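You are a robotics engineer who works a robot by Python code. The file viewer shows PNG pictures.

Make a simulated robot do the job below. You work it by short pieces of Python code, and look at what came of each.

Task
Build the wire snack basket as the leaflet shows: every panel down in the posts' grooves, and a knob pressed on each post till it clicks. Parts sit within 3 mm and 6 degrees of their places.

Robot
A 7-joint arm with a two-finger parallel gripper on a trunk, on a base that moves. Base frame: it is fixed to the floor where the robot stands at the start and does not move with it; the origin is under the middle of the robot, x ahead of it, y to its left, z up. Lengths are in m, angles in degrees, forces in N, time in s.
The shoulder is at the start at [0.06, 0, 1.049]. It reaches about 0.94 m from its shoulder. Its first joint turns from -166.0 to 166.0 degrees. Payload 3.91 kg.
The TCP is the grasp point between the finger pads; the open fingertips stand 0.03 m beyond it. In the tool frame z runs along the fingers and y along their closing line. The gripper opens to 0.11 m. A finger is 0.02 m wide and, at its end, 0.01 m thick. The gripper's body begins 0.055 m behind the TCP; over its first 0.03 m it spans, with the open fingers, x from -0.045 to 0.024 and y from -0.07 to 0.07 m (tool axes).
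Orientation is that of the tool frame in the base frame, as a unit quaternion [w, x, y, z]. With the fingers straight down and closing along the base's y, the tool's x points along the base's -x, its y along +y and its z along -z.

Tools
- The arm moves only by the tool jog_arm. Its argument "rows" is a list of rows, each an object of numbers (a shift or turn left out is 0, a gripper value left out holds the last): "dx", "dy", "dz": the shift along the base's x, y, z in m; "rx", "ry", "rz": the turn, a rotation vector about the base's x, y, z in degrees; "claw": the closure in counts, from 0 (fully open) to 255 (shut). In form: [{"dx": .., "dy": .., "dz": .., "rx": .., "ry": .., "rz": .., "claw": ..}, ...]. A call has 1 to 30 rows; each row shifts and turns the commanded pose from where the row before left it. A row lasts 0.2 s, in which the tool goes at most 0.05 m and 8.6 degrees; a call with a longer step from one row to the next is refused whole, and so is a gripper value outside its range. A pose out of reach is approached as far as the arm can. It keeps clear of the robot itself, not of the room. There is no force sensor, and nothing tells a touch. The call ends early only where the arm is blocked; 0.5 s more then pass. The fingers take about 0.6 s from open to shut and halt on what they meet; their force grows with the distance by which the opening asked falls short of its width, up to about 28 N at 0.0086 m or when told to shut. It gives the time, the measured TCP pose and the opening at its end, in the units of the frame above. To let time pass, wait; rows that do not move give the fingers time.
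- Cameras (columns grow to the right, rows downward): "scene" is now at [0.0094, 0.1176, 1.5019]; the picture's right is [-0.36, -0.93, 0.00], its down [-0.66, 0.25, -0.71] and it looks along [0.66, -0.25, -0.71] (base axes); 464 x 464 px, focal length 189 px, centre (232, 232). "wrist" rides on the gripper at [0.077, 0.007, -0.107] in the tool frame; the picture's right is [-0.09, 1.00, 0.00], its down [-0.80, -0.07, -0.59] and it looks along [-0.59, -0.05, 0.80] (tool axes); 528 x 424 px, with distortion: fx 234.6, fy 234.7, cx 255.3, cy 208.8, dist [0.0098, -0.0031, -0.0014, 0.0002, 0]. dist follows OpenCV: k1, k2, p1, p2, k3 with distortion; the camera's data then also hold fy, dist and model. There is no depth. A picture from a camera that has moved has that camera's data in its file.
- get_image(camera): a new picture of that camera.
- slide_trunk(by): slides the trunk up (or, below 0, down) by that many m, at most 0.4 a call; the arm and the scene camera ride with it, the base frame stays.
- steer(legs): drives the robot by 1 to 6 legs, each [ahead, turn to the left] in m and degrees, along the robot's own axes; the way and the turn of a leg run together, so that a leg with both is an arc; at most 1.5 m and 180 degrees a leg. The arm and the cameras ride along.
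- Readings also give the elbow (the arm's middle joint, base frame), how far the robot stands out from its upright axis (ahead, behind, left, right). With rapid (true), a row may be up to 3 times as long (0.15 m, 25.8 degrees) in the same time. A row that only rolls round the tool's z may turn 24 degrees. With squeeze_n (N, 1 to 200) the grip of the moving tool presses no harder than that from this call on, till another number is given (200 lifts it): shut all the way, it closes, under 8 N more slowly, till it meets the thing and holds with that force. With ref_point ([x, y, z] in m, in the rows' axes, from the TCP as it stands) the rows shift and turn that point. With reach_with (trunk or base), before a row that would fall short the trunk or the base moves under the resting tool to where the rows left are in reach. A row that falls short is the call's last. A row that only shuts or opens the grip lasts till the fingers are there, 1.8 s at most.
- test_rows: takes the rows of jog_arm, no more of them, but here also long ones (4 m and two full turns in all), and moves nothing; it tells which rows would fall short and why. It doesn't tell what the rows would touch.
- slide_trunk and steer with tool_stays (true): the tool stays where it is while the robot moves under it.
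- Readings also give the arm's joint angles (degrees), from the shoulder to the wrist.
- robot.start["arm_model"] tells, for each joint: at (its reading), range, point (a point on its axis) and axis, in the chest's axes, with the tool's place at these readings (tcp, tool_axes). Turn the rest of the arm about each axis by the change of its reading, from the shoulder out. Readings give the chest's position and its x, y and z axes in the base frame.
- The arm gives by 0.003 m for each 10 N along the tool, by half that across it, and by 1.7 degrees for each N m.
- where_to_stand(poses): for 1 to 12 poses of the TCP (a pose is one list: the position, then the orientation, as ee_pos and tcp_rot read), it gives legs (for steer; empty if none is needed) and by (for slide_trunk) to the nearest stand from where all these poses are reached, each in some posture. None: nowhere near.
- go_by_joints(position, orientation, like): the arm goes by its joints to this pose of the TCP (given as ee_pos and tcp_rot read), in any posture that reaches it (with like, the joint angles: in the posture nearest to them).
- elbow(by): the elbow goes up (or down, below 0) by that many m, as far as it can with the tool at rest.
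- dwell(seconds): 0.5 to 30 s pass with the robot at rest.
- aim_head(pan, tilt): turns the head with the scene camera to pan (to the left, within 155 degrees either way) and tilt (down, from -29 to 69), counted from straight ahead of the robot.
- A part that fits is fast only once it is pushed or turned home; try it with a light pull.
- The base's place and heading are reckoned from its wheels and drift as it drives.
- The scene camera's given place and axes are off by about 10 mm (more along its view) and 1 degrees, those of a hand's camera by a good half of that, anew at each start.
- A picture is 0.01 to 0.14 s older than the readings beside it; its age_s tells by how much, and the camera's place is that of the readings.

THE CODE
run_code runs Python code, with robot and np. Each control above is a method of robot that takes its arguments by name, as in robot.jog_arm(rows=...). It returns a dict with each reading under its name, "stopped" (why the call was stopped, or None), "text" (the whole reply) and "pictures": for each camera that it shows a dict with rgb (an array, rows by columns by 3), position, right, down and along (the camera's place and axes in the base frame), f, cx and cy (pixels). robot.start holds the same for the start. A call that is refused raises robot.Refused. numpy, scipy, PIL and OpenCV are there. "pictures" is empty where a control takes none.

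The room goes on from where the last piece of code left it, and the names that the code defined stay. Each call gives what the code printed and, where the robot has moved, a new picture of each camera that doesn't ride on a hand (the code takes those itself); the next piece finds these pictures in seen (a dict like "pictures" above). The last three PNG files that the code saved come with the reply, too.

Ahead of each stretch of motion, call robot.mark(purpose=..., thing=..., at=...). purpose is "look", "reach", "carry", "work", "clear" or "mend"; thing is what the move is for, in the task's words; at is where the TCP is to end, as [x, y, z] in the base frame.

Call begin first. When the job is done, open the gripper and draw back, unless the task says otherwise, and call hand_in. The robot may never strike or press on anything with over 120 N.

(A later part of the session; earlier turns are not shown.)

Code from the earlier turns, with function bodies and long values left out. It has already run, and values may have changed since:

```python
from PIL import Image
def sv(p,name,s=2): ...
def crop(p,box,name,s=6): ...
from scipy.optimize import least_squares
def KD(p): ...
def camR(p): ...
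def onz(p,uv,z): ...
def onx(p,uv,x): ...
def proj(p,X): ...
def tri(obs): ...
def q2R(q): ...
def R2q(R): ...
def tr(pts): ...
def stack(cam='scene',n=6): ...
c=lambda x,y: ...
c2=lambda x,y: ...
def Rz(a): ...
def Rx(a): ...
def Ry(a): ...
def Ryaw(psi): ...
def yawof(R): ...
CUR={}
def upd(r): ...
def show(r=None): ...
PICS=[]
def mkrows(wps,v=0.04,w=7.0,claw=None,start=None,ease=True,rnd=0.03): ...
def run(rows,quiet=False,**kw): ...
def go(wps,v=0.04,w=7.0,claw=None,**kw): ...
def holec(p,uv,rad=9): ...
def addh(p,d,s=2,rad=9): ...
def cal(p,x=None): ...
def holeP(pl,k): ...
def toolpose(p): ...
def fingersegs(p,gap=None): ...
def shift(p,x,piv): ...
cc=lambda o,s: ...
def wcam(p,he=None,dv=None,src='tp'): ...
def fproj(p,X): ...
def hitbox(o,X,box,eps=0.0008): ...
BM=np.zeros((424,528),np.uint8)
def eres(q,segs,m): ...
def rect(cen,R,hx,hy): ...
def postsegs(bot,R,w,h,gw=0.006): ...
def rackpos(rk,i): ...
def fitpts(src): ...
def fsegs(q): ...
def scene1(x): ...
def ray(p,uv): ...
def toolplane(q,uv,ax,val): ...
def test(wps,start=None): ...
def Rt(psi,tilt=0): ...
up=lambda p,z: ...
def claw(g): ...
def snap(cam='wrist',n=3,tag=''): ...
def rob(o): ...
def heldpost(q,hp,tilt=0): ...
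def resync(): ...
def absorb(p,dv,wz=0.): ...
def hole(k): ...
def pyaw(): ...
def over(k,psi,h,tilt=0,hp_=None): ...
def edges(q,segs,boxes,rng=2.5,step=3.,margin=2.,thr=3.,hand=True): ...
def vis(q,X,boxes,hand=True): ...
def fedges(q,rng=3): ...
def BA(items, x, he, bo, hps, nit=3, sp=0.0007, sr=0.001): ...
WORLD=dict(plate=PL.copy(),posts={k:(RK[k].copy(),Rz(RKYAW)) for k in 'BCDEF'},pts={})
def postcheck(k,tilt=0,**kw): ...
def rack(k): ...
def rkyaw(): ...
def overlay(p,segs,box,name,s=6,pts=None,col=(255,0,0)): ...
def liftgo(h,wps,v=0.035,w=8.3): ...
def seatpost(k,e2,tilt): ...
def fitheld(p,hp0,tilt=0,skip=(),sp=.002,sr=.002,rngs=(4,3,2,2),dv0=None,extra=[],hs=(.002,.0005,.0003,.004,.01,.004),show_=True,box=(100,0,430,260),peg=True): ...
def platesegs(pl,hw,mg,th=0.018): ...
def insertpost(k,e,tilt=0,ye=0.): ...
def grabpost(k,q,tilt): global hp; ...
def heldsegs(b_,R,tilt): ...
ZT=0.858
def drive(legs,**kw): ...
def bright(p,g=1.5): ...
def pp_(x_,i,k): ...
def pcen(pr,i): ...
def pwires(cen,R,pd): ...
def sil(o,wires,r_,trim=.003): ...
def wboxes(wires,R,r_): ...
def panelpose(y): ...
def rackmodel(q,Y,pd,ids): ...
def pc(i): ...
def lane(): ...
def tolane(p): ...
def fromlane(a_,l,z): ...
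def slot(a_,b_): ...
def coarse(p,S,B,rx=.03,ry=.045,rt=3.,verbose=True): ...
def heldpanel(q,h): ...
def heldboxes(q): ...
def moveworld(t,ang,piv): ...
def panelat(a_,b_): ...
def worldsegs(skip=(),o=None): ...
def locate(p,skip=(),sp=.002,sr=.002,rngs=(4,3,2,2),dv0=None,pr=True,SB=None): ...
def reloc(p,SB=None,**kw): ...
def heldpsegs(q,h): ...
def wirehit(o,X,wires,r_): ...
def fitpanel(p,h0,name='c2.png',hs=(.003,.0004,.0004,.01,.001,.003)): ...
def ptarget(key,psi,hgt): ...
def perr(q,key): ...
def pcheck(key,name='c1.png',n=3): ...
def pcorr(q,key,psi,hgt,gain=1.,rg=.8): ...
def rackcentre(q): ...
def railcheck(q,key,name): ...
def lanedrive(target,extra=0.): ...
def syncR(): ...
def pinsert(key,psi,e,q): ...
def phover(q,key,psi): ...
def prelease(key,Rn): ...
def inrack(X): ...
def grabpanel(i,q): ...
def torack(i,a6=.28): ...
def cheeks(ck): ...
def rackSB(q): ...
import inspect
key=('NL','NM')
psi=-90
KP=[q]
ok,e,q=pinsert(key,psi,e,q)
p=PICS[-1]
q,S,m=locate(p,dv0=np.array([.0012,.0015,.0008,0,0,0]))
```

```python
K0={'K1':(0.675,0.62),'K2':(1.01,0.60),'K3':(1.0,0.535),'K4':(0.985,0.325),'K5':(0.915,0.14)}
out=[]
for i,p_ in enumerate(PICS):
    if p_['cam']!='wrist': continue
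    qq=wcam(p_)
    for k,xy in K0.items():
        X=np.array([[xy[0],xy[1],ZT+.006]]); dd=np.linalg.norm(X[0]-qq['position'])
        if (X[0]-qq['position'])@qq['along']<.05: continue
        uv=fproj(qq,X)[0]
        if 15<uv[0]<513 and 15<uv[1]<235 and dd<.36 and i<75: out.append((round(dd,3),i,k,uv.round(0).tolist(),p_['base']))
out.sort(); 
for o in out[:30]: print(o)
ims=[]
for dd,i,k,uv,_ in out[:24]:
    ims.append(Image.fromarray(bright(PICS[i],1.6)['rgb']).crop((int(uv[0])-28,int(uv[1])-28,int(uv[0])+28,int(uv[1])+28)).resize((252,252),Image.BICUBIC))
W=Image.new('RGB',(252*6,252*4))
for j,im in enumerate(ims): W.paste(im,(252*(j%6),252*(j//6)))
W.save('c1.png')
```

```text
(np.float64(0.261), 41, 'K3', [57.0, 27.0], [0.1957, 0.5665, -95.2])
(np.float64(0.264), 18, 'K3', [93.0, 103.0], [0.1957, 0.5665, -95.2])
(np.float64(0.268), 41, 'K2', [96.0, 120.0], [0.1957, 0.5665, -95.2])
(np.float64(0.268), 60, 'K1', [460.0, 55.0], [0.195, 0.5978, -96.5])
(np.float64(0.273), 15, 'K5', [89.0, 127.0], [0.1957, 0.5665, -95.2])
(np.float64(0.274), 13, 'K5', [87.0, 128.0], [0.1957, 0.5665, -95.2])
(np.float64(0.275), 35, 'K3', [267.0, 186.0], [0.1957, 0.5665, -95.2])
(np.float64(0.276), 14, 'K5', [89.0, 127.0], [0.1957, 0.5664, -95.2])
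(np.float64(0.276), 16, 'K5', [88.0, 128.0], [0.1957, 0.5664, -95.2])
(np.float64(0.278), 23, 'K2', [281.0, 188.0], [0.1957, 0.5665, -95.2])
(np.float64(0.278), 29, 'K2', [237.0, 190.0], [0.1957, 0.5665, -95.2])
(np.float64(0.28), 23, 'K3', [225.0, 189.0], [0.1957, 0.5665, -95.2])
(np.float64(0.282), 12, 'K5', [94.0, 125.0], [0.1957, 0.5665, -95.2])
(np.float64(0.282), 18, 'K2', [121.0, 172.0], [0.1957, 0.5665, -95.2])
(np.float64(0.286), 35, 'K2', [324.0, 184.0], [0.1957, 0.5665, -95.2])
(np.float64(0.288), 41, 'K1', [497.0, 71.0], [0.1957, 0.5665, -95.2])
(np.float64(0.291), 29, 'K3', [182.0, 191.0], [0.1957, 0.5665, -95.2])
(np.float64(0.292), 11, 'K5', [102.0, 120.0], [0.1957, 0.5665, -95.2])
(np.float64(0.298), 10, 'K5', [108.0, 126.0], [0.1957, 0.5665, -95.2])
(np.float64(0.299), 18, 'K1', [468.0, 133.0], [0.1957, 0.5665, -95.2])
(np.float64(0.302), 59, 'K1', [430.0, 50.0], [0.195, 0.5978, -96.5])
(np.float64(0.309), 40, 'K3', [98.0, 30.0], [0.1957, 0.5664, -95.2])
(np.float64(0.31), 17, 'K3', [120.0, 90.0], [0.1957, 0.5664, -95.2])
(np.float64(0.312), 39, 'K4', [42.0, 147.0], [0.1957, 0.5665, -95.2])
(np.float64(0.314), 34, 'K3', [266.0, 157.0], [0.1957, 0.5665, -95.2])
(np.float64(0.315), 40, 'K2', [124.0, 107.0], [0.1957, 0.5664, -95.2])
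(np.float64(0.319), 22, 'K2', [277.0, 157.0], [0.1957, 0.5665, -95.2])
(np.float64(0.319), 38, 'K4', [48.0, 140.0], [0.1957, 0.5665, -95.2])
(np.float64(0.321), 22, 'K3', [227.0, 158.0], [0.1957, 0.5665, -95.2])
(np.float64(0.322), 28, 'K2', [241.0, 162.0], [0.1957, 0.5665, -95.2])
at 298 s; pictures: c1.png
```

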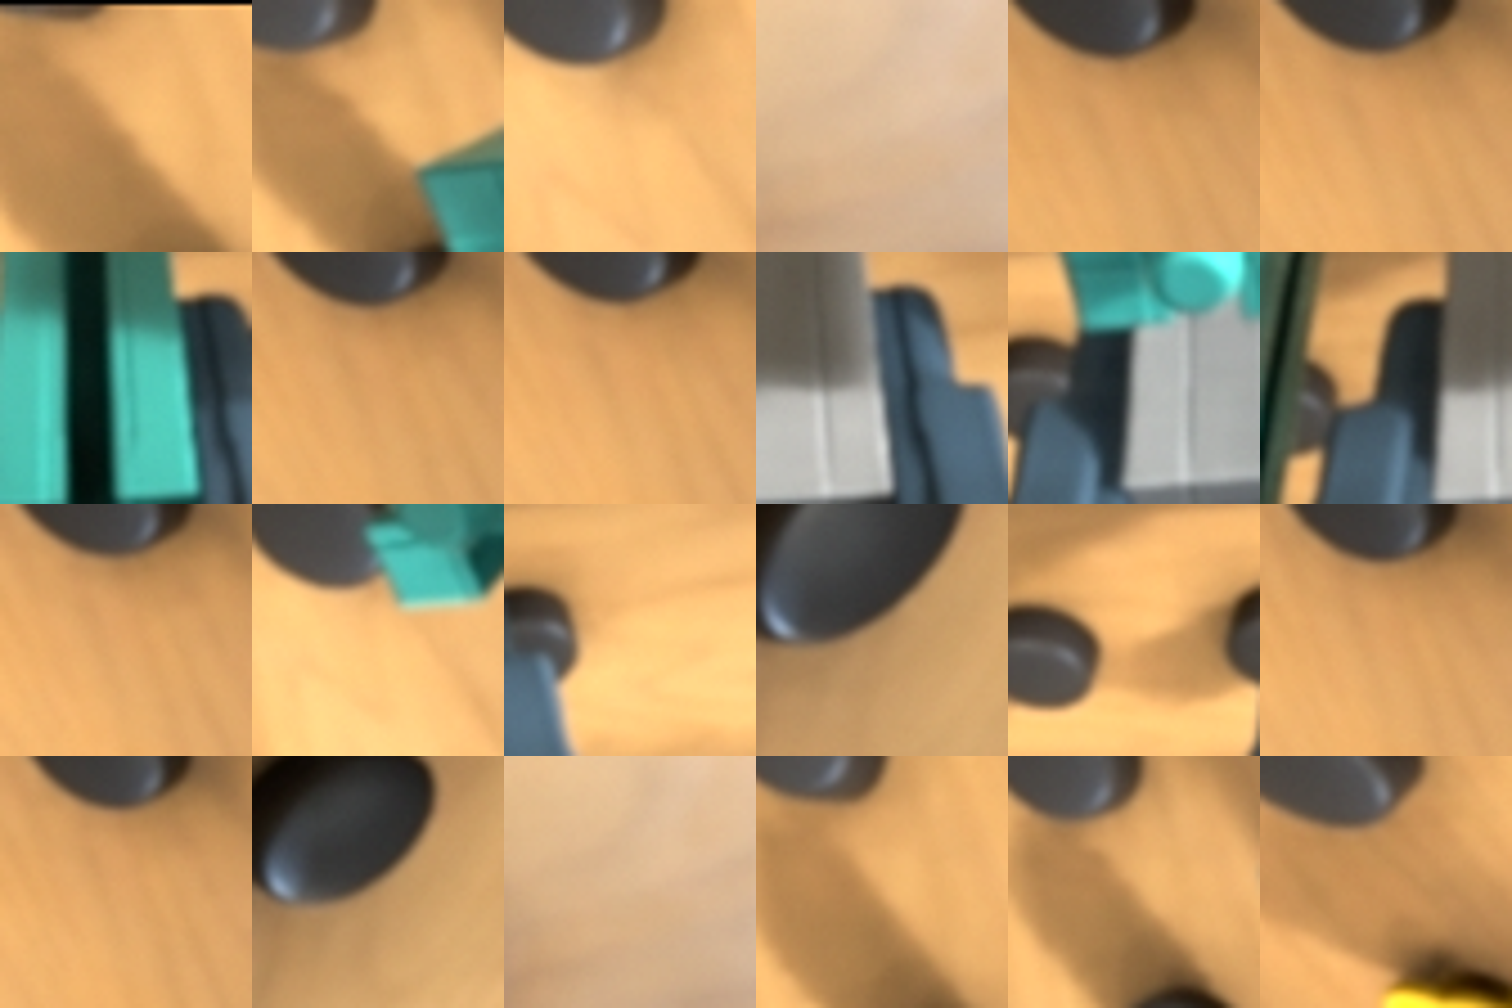

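```python
from scipy import ndimage as ndi
def cylsil(o,c,R,r,h,fil=.0015,n=12,lo=-85,hi=85):
    """silhouette of a cylinder with rounded rims; c: middle of the underside; R[:,2]: axis (up)"""
    a=R[:,2]; v=o-c; v=v-a*(v@a); u=v/np.linalg.norm(v); w=np.cross(a,u); S=[]
    for zc,sg in ((h-fil,-1),(fil,1)):
        P=[]
        for t in np.radians(np.linspace(lo,hi,n+1)):
            e=sg*(u*np.cos(t)+w*np.sin(t)); C=c+a*zc+e*(r-fil); d=C-o
            nn=e*(d@a)-a*(d@e); nn/=np.linalg.norm(nn)
            if nn@e<0: nn=-nn
            P.append(C+fil*nn)
        S+=[(P[i],P[i+1]) for i in range(n)]
    t=np.arccos(min(1,r/np.linalg.norm(v)))
    for sg in (-1,1):
        e=u*np.cos(t)+sg*w*np.sin(t); S.append((c+e*r+a*fil,c+e*r+a*(h-fil)))
    return S
def kblob(q,xy,win=.05):
    im=q['rgb'].astype(float); X=np.array([[xy[0],xy[1],ZT+.006]]); uv=fproj(q,X)[0]
    dark=(im.max(2)<85)&((im[...,0]-im[...,2])<.3*im[...,0]+3)&(abs(im[...,1]-im[...,2])<14)
    if q['cam']=='wrist': dark&=BM==0
    lab,n=ndi.label(ndi.binary_opening(dark,iterations=2)); best=None
    for i in range(1,n+1):
        yy,xx=np.nonzero(lab==i)
        if len(xx)<30: continue
        P=onz(q,(xx.mean(),yy.mean()),ZT+.006); d=np.linalg.norm(P[:2]-xy)
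        ex=np.pi*(.015*q['f']/((P-q['position'])@q['along']))**2
        if d<win and .45<len(xx)/ex<2.2 and (best is None or d<best[0]): best=(d,P)
    return None if best is None else best[1][:2]
obs=[]
for i,p_ in enumerate(PICS[:48]):
    if p_['cam']!='wrist': continue
    qq=wcam(p_,dv=p_.get('dv'))
    for k,xy in K0.items():
        if (np.r_[xy,ZT]-qq['position'])@qq['along']<.05: continue
        b_=kblob(qq,np.array(xy)-[.02,0],.035)
        if b_ is not None:
            uv=fproj(qq,np.array([np.r_[b_,ZT+.006]]))[0]
            obs.append((i,k,b_,uv)); print(i,k,b_.round(4),uv.round(0),round(np.linalg.norm(np.r_[b_,ZT]-qq['position']),3))
```

```text
2 K3 [0.9733 0.5453] [496. 175.] 0.526
9 K5 [0.9048 0.1087] [ 36. 208.] 0.438
10 K4 [0.9736 0.2922] [130. 240.] 0.392
10 K5 [0.9041 0.1072] [101.  92.] 0.294
11 K4 [0.9742 0.2948] [126. 240.] 0.385
11 K5 [0.9047 0.1097] [95. 86.] 0.289
12 K5 [0.9049 0.1095] [85. 89.] 0.278
13 K5 [0.9043 0.1096] [78. 92.] 0.269
14 K5 [0.9044 0.1096] [80. 91.] 0.272
15 K5 [0.905  0.1094] [77. 92.] 0.27
16 K5 [0.9044 0.1095] [79. 91.] 0.271
17 K2 [1.009  0.5718] [131. 128.] 0.324
22 K4 [0.9711 0.2935] [ 51. 169.] 0.433
23 K4 [0.971  0.2934] [ 26. 200.] 0.403
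28 K2 [1.0197 0.6129] [252. 168.] 0.33
28 K4 [0.9712 0.2914] [ 19. 174.] 0.47
34 K4 [0.9711 0.294 ] [ 86. 169.] 0.397
35 K4 [0.973  0.2952] [ 65. 197.] 0.367
36 K4 [0.9736 0.2942] [ 41. 107.] 0.315
37 K4 [0.9733 0.2943] [ 36. 107.] 0.31
38 K4 [0.974  0.2944] [ 32. 111.] 0.306
39 K4 [0.9743 0.2944] [ 24. 118.] 0.299
40 K2 [1.0085 0.5722] [112.  79.] 0.316
41 K2 [1.0089 0.571 ] [79. 86.] 0.269
at 298 s; pictures: none, as the robot has not moved
```

```python
def kedges(q,S,boxes=(),rng=2.5,hand=True): return edges(q,S,list(boxes),rng=rng,step=9,margin=.1,thr=5.,hand=hand)
sets={'K5':([9,10,11,12,13,14,15,16],(.9045,.1095)),'K4':([22,23,34,35,36,37,38,39],(.973,.294)),'K2':([17,40,41],(1.0087,.5717)),'K3':([17,18,40,33,21,27],(.992,.511)),'K1':([17,18,40,41],(.675,.60))}
QQ={i:wcam(PICS[i],dv=PICS[i].get('dv')) for k in sets for i in sets[k][0]}
items=[('K5',9),('K5',10),('K5',13),('K4',22),('K4',34),('K4',35),('K4',36),('K4',39),('K2',17),('K2',40),('K2',41)]
x=np.r_[.0145,.012,np.concatenate([kblob(QQ[i],np.array(sets[k][1]),.02) for k,i in items])]
I3=np.eye(3)
def ks(j,x): return cylsil(QQ[items[j][1]]['position'],np.r_[x[2+2*j:4+2*j],ZT],I3,x[0],x[1])
for rng in (4,3,2,1.5):
    ms=[kedges(QQ[i],ks(j,x),rng=rng) for j,(k,i) in enumerate(items)]
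    so=least_squares(lambda y:np.concatenate([rob(eres(QQ[i],ks(j,y),ms[j])/.5) for j,(k,i) in enumerate(items)]),x,x_scale=.01); x=so.x
print(x[:2]*1000, np.sqrt(np.diag(np.linalg.inv(so.jac.T@so.jac)))[:2]*1000); print(x[2:].reshape(-1,2))
W=Image.new('RGB',(360*4,360*3))
for j,(k,i) in enumerate(items):
    uv=fproj(QQ[i],np.array([np.r_[x[2+2*j:4+2*j],ZT+.006]]))[0].astype(int)
    overlay(bright(QQ[i],1.5),ks(j,x),(uv[0]-30,uv[1]-30,uv[0]+30,uv[1]+30),'tmp.png',6,pts=ms[j][2]); W.paste(Image.open('tmp.png'),(360*(j%4),360*(j//4)))
W.save('c1.png')
```

```text
[14.8544 13.8602] [0.0498 0.1549]
[[0.904  0.1117]
 [0.9014 0.1069]
 [0.9011 0.1095]
 [0.9704 0.2959]
 [0.9703 0.2959]
 [0.9718 0.2977]
 [0.9699 0.2925]
 [0.9701 0.2926]
 [1.0068 0.5709]
 [1.0066 0.5721]
 [1.0064 0.5711]]
at 298 s; pictures: tmp.png, c1.png
```

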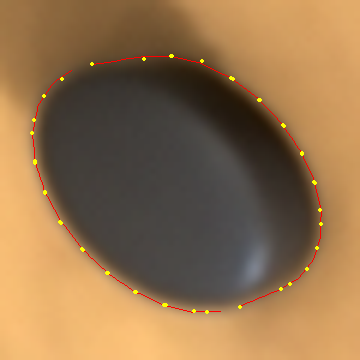

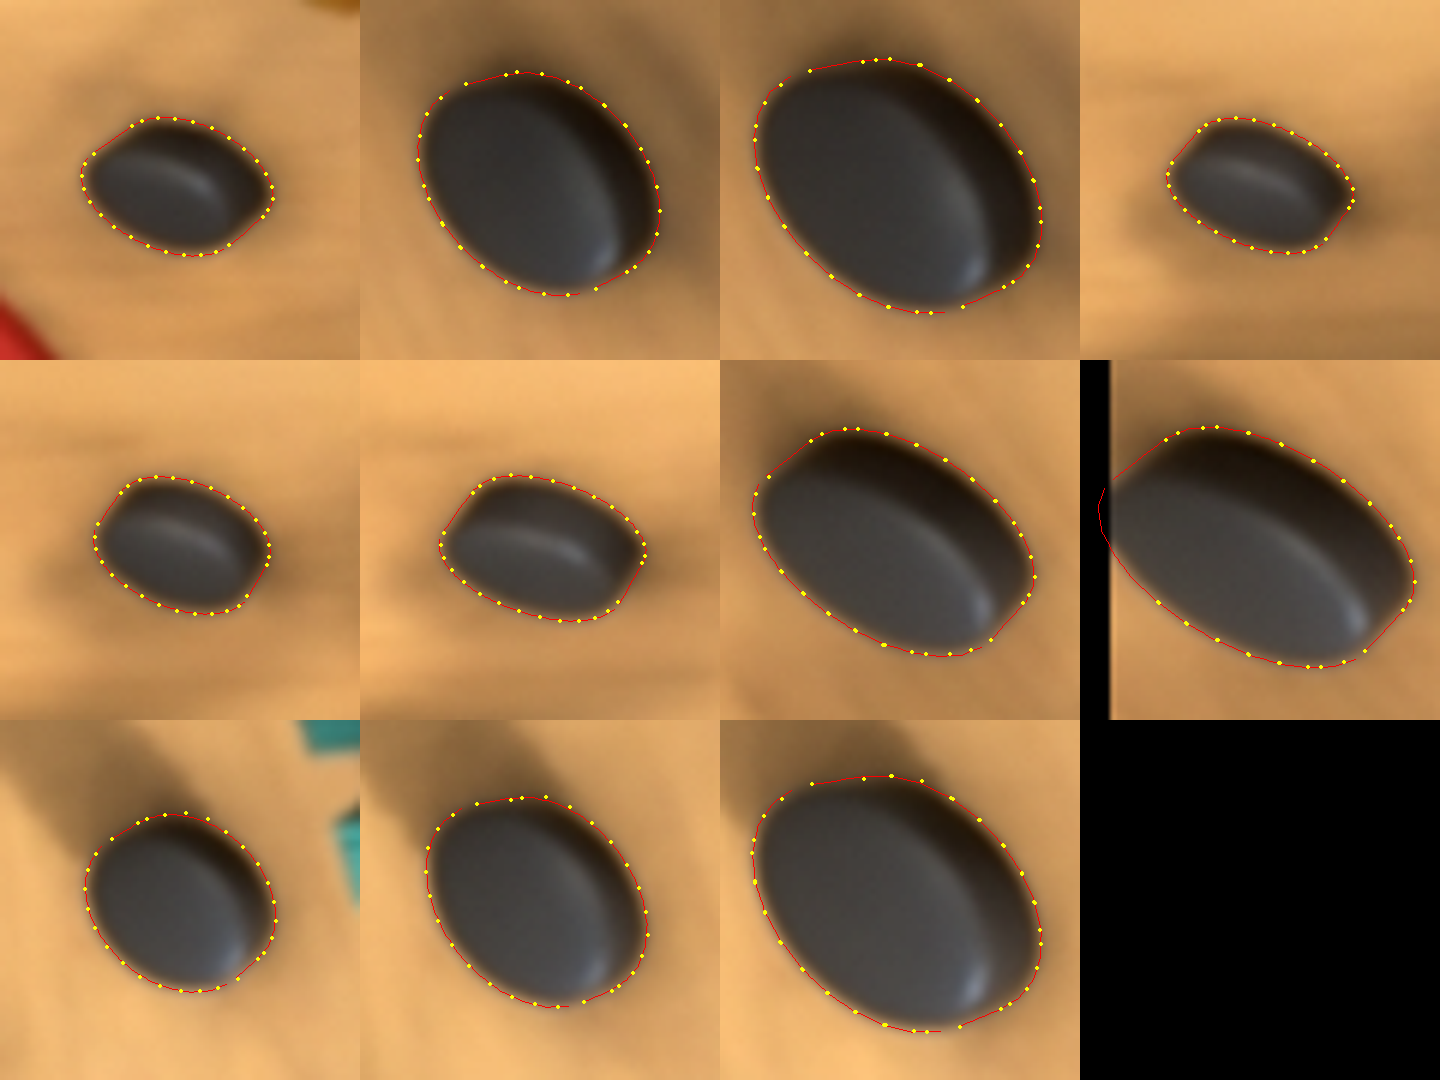

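```python
KR,KH=.0149,.0139
C0=np.array([.7025,.331,0]); R0=Rz(-4.95)
def pl0(u,v,z): return C0+R0@np.array([u,v,0])+[0,0,z]
def shelfsegs(f,u0=.247,u1=.377,v0=.265,z0=1.08,z1=1.10,v1=-1.4):
    S=[]
    for z in (z0,z1):
        vs=np.linspace(v0,v1,12)
        S+=[(f(u0,a_,z),f(u0,b_,z)) for a_,b_ in zip(vs[:-1],vs[1:])]+[(f(u0,v0,z),f(u1,v0,z))]
    S+=[(f(u0,v0,z0),f(u0,v0,z1))]+[(f(u1,a_,z1),f(u1,b_,z1)) for a_,b_ in zip(vs[:-1],vs[1:])]+[(f(u1,a_+.2,ZT),f(u1,b_+.2,ZT)) for a_,b_ in zip(vs[:-1],vs[1:])]
    return S
W=Image.new('RGB',(528*3,424*3))
for j,i in enumerate([2,3,9,17,18,22,23,28,34]):
    p_=PICS[i]; qq=wcam(p_,dv=p_.get('dv')) if p_['cam']=='wrist' else cal(p_)
    overlay(qq,shelfsegs(pl0),(0,0,528,424),'tmp.png',1); W.paste(Image.open('tmp.png'),(528*(j%3),424*(j//3))); print(i,p_['cam'],qq['position'].round(3))
W.save('c1.png')
print([(i,p_['base'],np.round(p_['position'],2).tolist()) for i,p_ in enumerate(PICS) if p_['cam']=='scene'])
```

```text
2 wrist [0.573 0.475 1.192]
3 wrist [0.651 0.571 1.191]
9 wrist [0.771 0.436 1.117]
17 wrist [0.85  0.514 1.134]
18 wrist [0.852 0.513 1.08 ]
22 wrist [0.805 0.605 1.109]
23 wrist [0.806 0.605 1.053]
28 wrist [0.81  0.656 1.108]
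34 wrist [0.8   0.553 1.106]
[(1, [0.2069, 0.6822, -94.8], [0.44, 0.71, 1.5]), (5, [0.2069, 0.6822, -94.8], [0.44, 0.71, 1.5]), (47, [0.0906, -0.6604, -95.1], [0.33, -0.64, 1.5]), (49, [0.0906, -0.6604, -95.1], [0.33, -0.64, 1.5]), (54, [0.0906, -0.6603, -95.1], [0.33, -0.64, 1.5]), (62, [0.195, 0.5978, -96.5], [0.43, 0.61, 1.5]), (94, [-0.0185, -0.7634, -103.2], [0.21, -0.78, 1.5])]
at 298 s; pictures: tmp.png, c1.png
```

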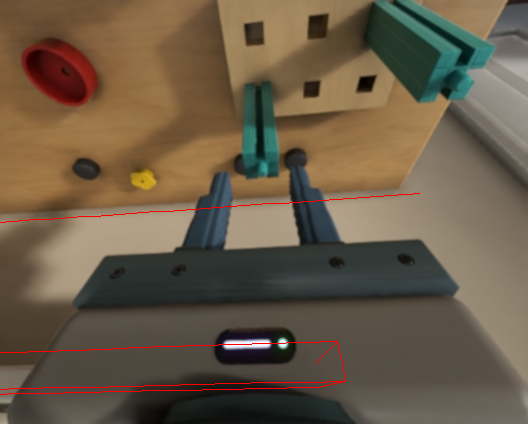

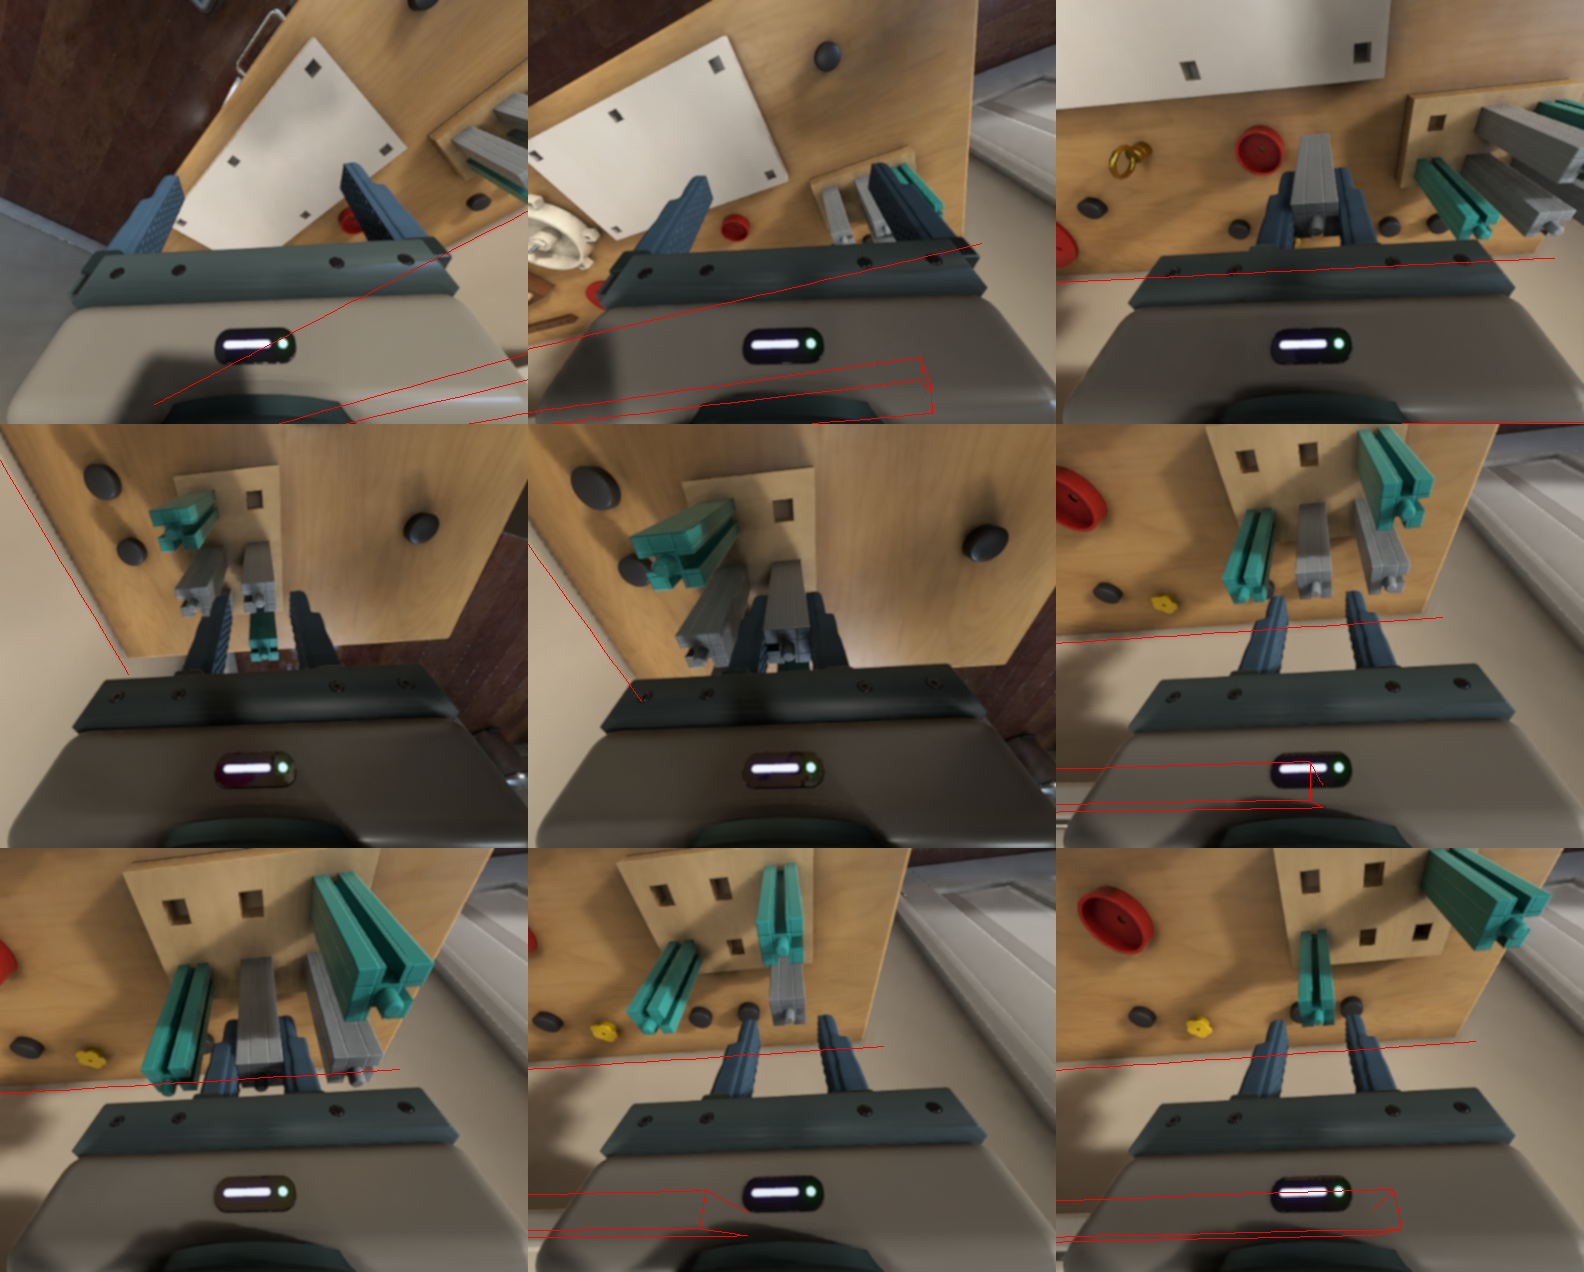

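```python
def plw(u,v,z):
    pl=WORLD['plate']; return np.array([pl[0],pl[1],0])+Rz(pl[3])@np.array([u,v,0])+[0,0,z]
def topl(P):
    pl=WORLD['plate']; return Rz(pl[3]).T@(np.array(P)-[pl[0],pl[1],0])
ps=snap('scene',n=4); qs=cal(ps); 
overlay(qs,shelfsegs(plw)+worldsegs()[0],(120,140,400,340),'c1.png',5)
overlay(KP[0],shelfsegs(plw),(328,180,528,424),'c2.png',5)
W=Image.new('RGB',(1500,750))
for j,i in enumerate([22,34]):
    qq=wcam(PICS[i],dv=PICS[i].get('dv')); overlay(qq,shelfsegs(pl0),(0,299,125,424),'tmp.png',6); W.paste(Image.open('tmp.png'),(750*j,0))
W.save('c3.png')
print(topl(qs['position']), topl(KP[0]['position']))
```

```text
[-0.2971  0.1971  1.4918] [-0.1003  0.1009  1.2616]
at 298 s; pictures: c2.png, tmp.png, c3.png
```

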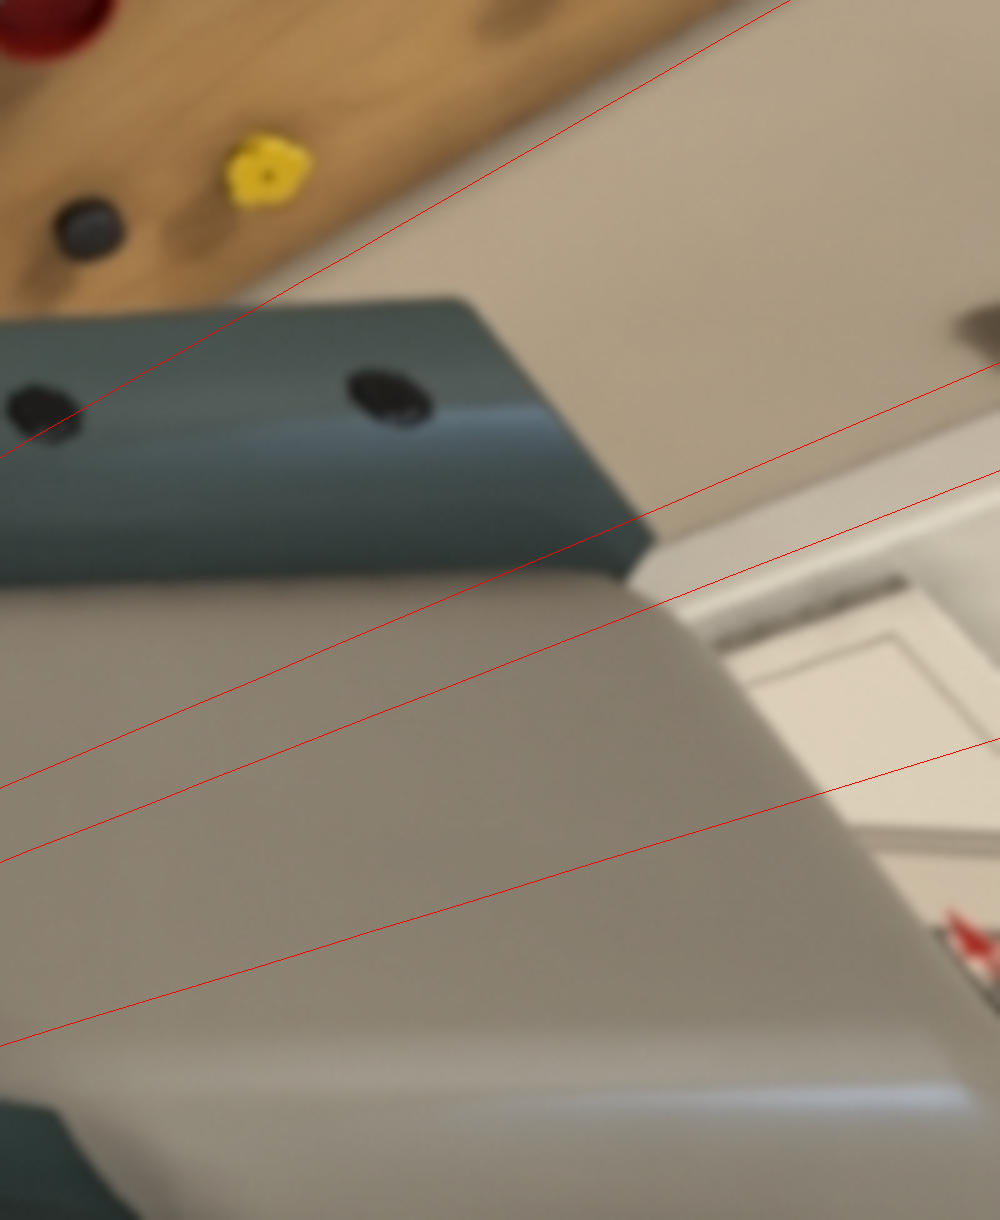

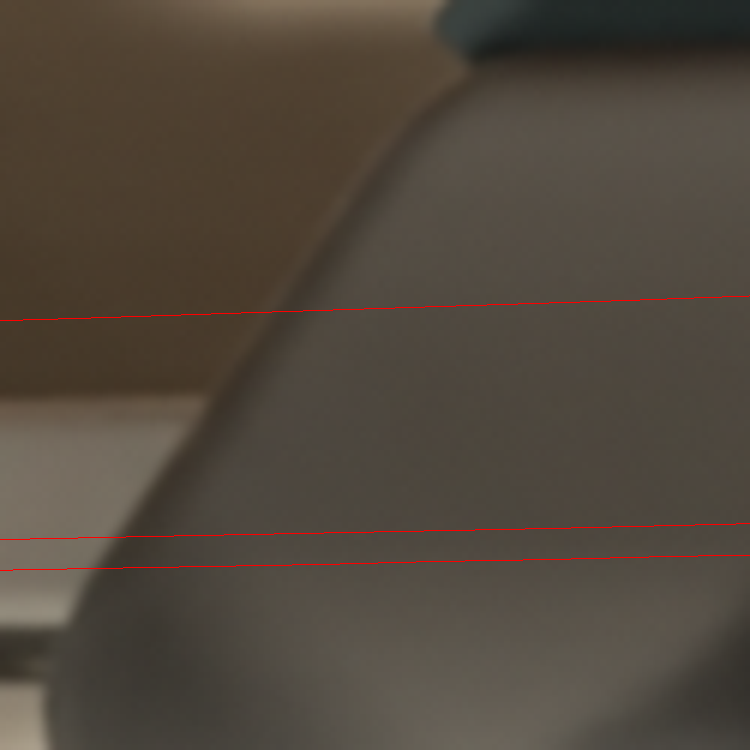

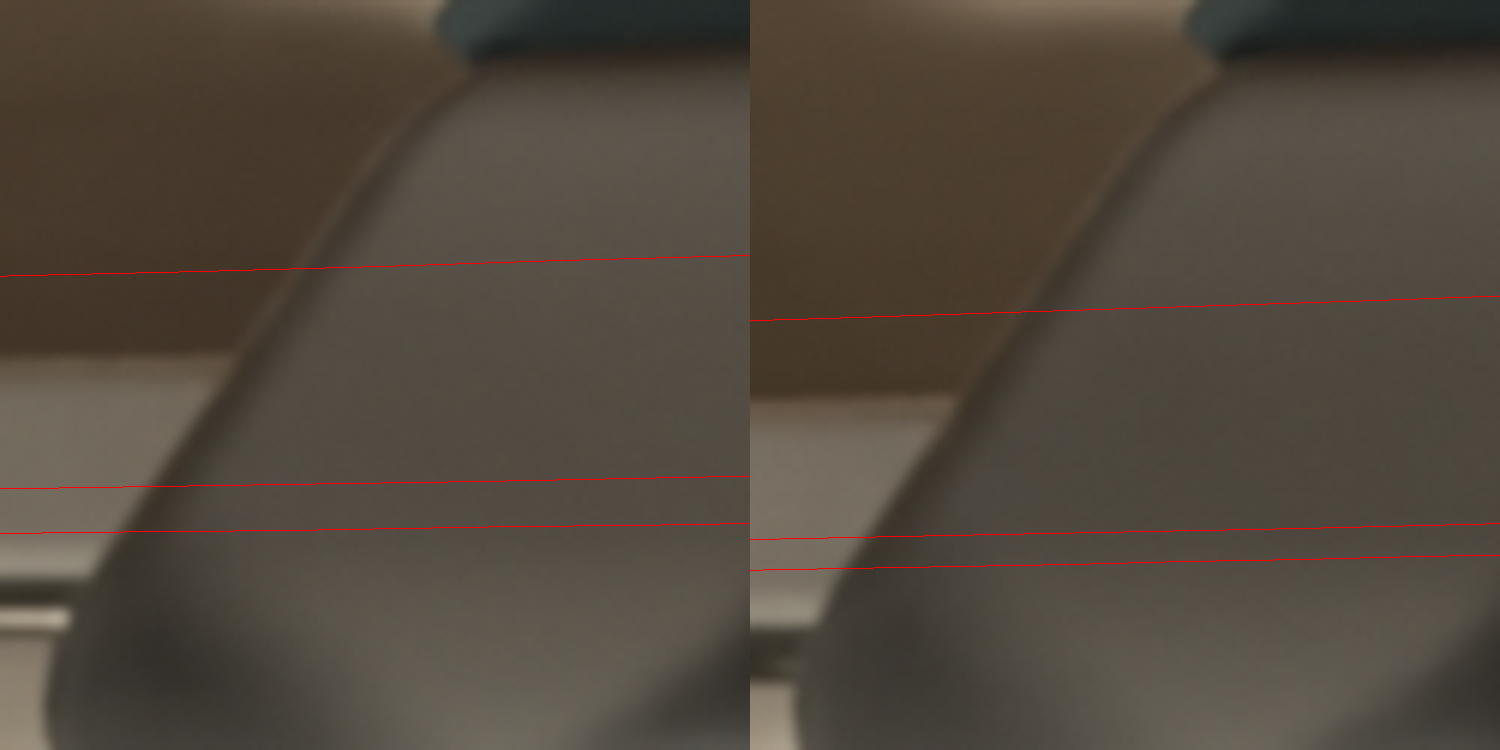

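View c1.png

```text
The path c1.png is not an absolute path, it should start with `/`. Maybe you meant /c1.png?
```

```python
overlay(qs,shelfsegs(plw),(120,140,400,340),'c1.png',5)
def ray_uz(q,uv,f):
    o,d=ray(q,uv); A=f(o); B=f(o+d); return A,B-A
t0=lambda P:R0.T@(np.array(P)-C0)
q22=wcam(PICS[22],dv=PICS[22].get('dv')); q34=wcam(PICS[34],dv=PICS[34].get('dv'))
L=[('22 low',ray_uz(q22,(10,299+358/6-.5),t0)),('22 top',ray_uz(q22,(5,299+578/6-.5),t0)),('34 low',ray_uz(q34,(10,299+397/6-.5),t0)),('34 top',ray_uz(q34,(5,299+627/6-.5),t0)),
   ('KP low',ray_uz(KP[0],(328+800/5-.5,180+488/5-.5),topl)),('KP top',ray_uz(KP[0],(328+800/5-.5,180+566/5-.5),topl))]
for n_,(A,d) in L:
    print(n_,A.round(3),[ (u,round(float((A+d*(u-A[0])/d[0])[2]),4)) for u in (.23,.25,.27,.29)],'v',round(float((A+d*(.25-A[0])/d[0])[1]),3))
```

```text
22 low [0.079 0.282 1.109] [(0.23, 1.0903), (0.25, 1.0878), (0.27, 1.0854), (0.29, 1.083)] v 0.099
22 top [0.079 0.282 1.109] [(0.23, 1.1076), (0.25, 1.1074), (0.27, 1.1073), (0.29, 1.1071)] v 0.109
34 low [0.078 0.229 1.106] [(0.23, 1.0894), (0.25, 1.0872), (0.27, 1.0851), (0.29, 1.0829)] v 0.049
34 top [0.078 0.229 1.106] [(0.23, 1.107), (0.25, 1.1072), (0.27, 1.1073), (0.29, 1.1075)] v 0.059
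KP low [-0.1    0.101  1.262] [(0.23, 1.0965), (0.25, 1.0865), (0.27, 1.0766), (0.29, 1.0666)] v 0.116
KP top [-0.1    0.101  1.262] [(0.23, 1.1109), (0.25, 1.1018), (0.27, 1.0927), (0.29, 1.0836)] v 0.105
at 298 s; pictures: c1.png
```

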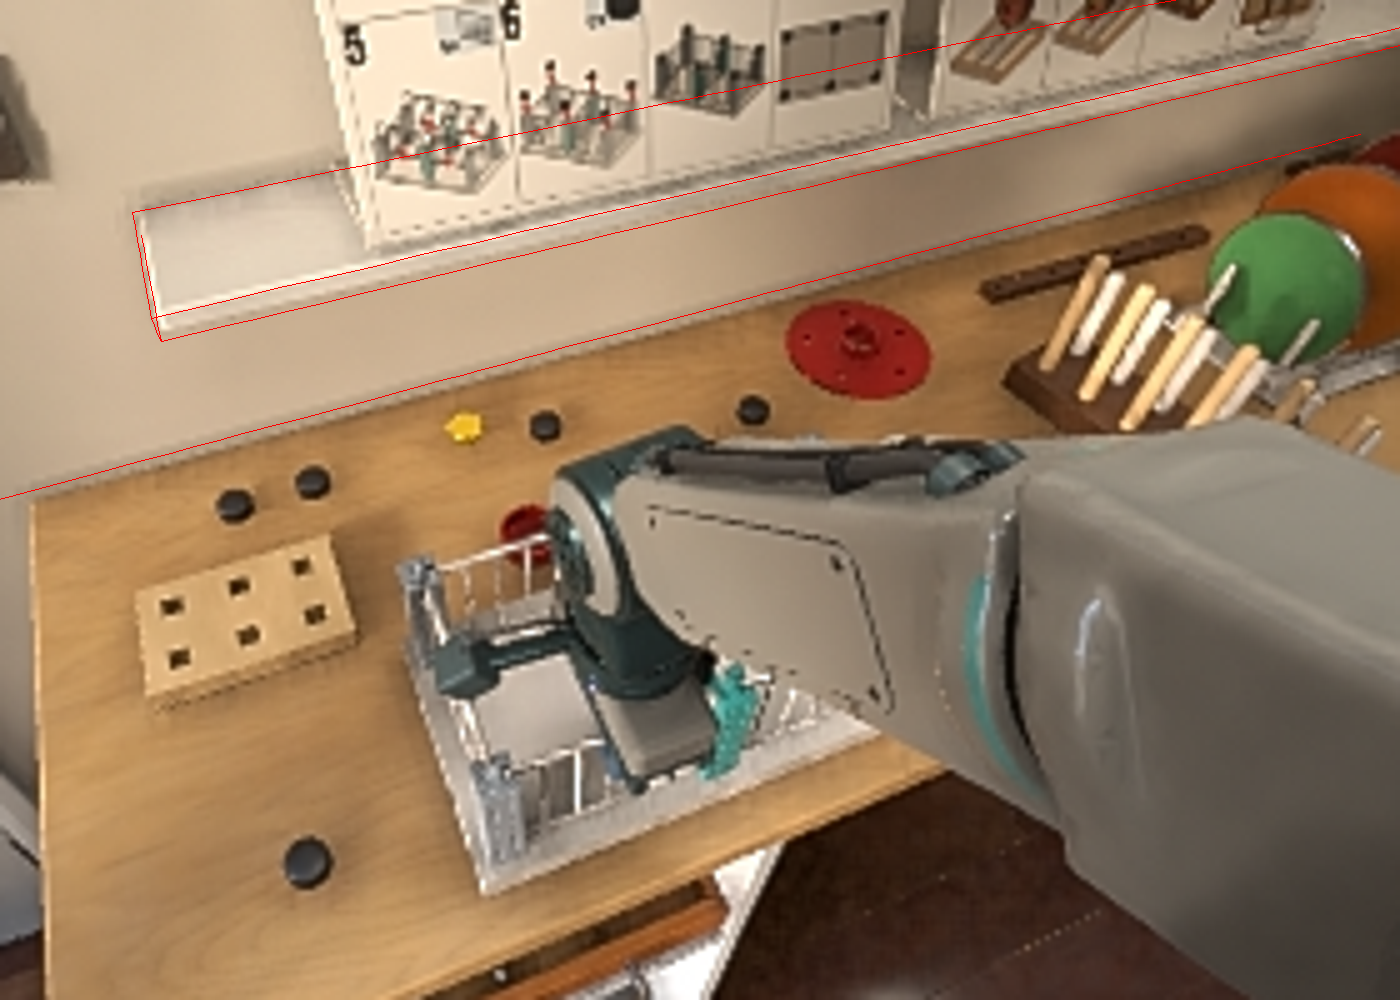

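```python
AM=robot.start['arm_model']; print(CUR['r']['text'])
def circ(c,a,r,n=24):
    a=np.array(a,float)/np.linalg.norm(a); u=np.cross(a,[.3,.5,.8]); u/=np.linalg.norm(u); w=np.cross(a,u); t=np.linspace(0,2*np.pi,n+1)
    P=c+r*(np.cos(t)[:,None]*u+np.sin(t)[:,None]*w); return [(P[i],P[i+1]) for i in range(n)]
def boxs(c,R,h):
    P=[c+R@(np.array([i,j,k])*h) for i in(-1,1) for j in(-1,1) for k in(-1,1)]
    return [(P[a],P[b]) for a in range(8) for b in range(a+1,8) if bin(a^b).count('1')==1]
def handmodel(T,R,q7):
    ax6=R@Rz(-(q7-34.3))@(np.array(AM['tool_axes'])@np.array(AM['axis'][5]))
    W_=T-R[:,2]*.205
    S=circ(T-R[:,2]*.135,R[:,2],.04)+circ(W_+ax6*.045,ax6,.04)+circ(W_-ax6*.045,ax6,.04)+boxs(T+R@[-.0105,0,-.07],R,[.0345,.07,.015])+boxs(T+R@[.084,.007,-.117],R,[.015,.015,.015])+[(T,W_)]
    return S
W=Image.new('RGB',(1600,1600))
for j,p_ in enumerate([ps,PICS[5],PICS[62],PICS[94]]):
    qq=cal(p_); T=p_['tp']; R=p_['tR']; uv=fproj(qq,np.array([T-R[:,2]*.12]))[0].astype(int)
    overlay(bright(qq,1.3),handmodel(T,R,p_['q'][6]),(uv[0]-66,uv[1]-66,uv[0]+67,uv[1]+67),'tmp.png',6); W.paste(Image.open('tmp.png'),(800*(j%2),800*(j//2)))
W.save('c1.png')
```

```text
time_s: 297.6
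ee_pos: [0.6871, 0.3175, 0.9692]
tcp_rot: [0.0, 0.796, 0.605, 0.0]
finger_gap: 0.0041
joint angles: [-73.0, 22.2, 15.5, 112.1, -8.0, 46.8, 94.1]
elbow: [0.4166, 0.3771, 1.3869]
joints allow a turn about the tool's z of: [90.0, -310.0]
trunk travel left (down, up): [-0.493, 0.117]
robot x, y, heading: [0.2712, 0.5218, -104.2]
stands out: [0.251, 0.25, 0.509, 0.258]
chest position: [0.2722, 0.5201, 1.0491]
chest axes: [[-0.2468, -0.9691, 0.0001], [0.9691, -0.2468, 0.0003], [-0.0003, 0.0001, 1.0]]
head pan, tilt: [68.1, 47.9]
at 298 s; pictures: tmp.png, c1.png
```

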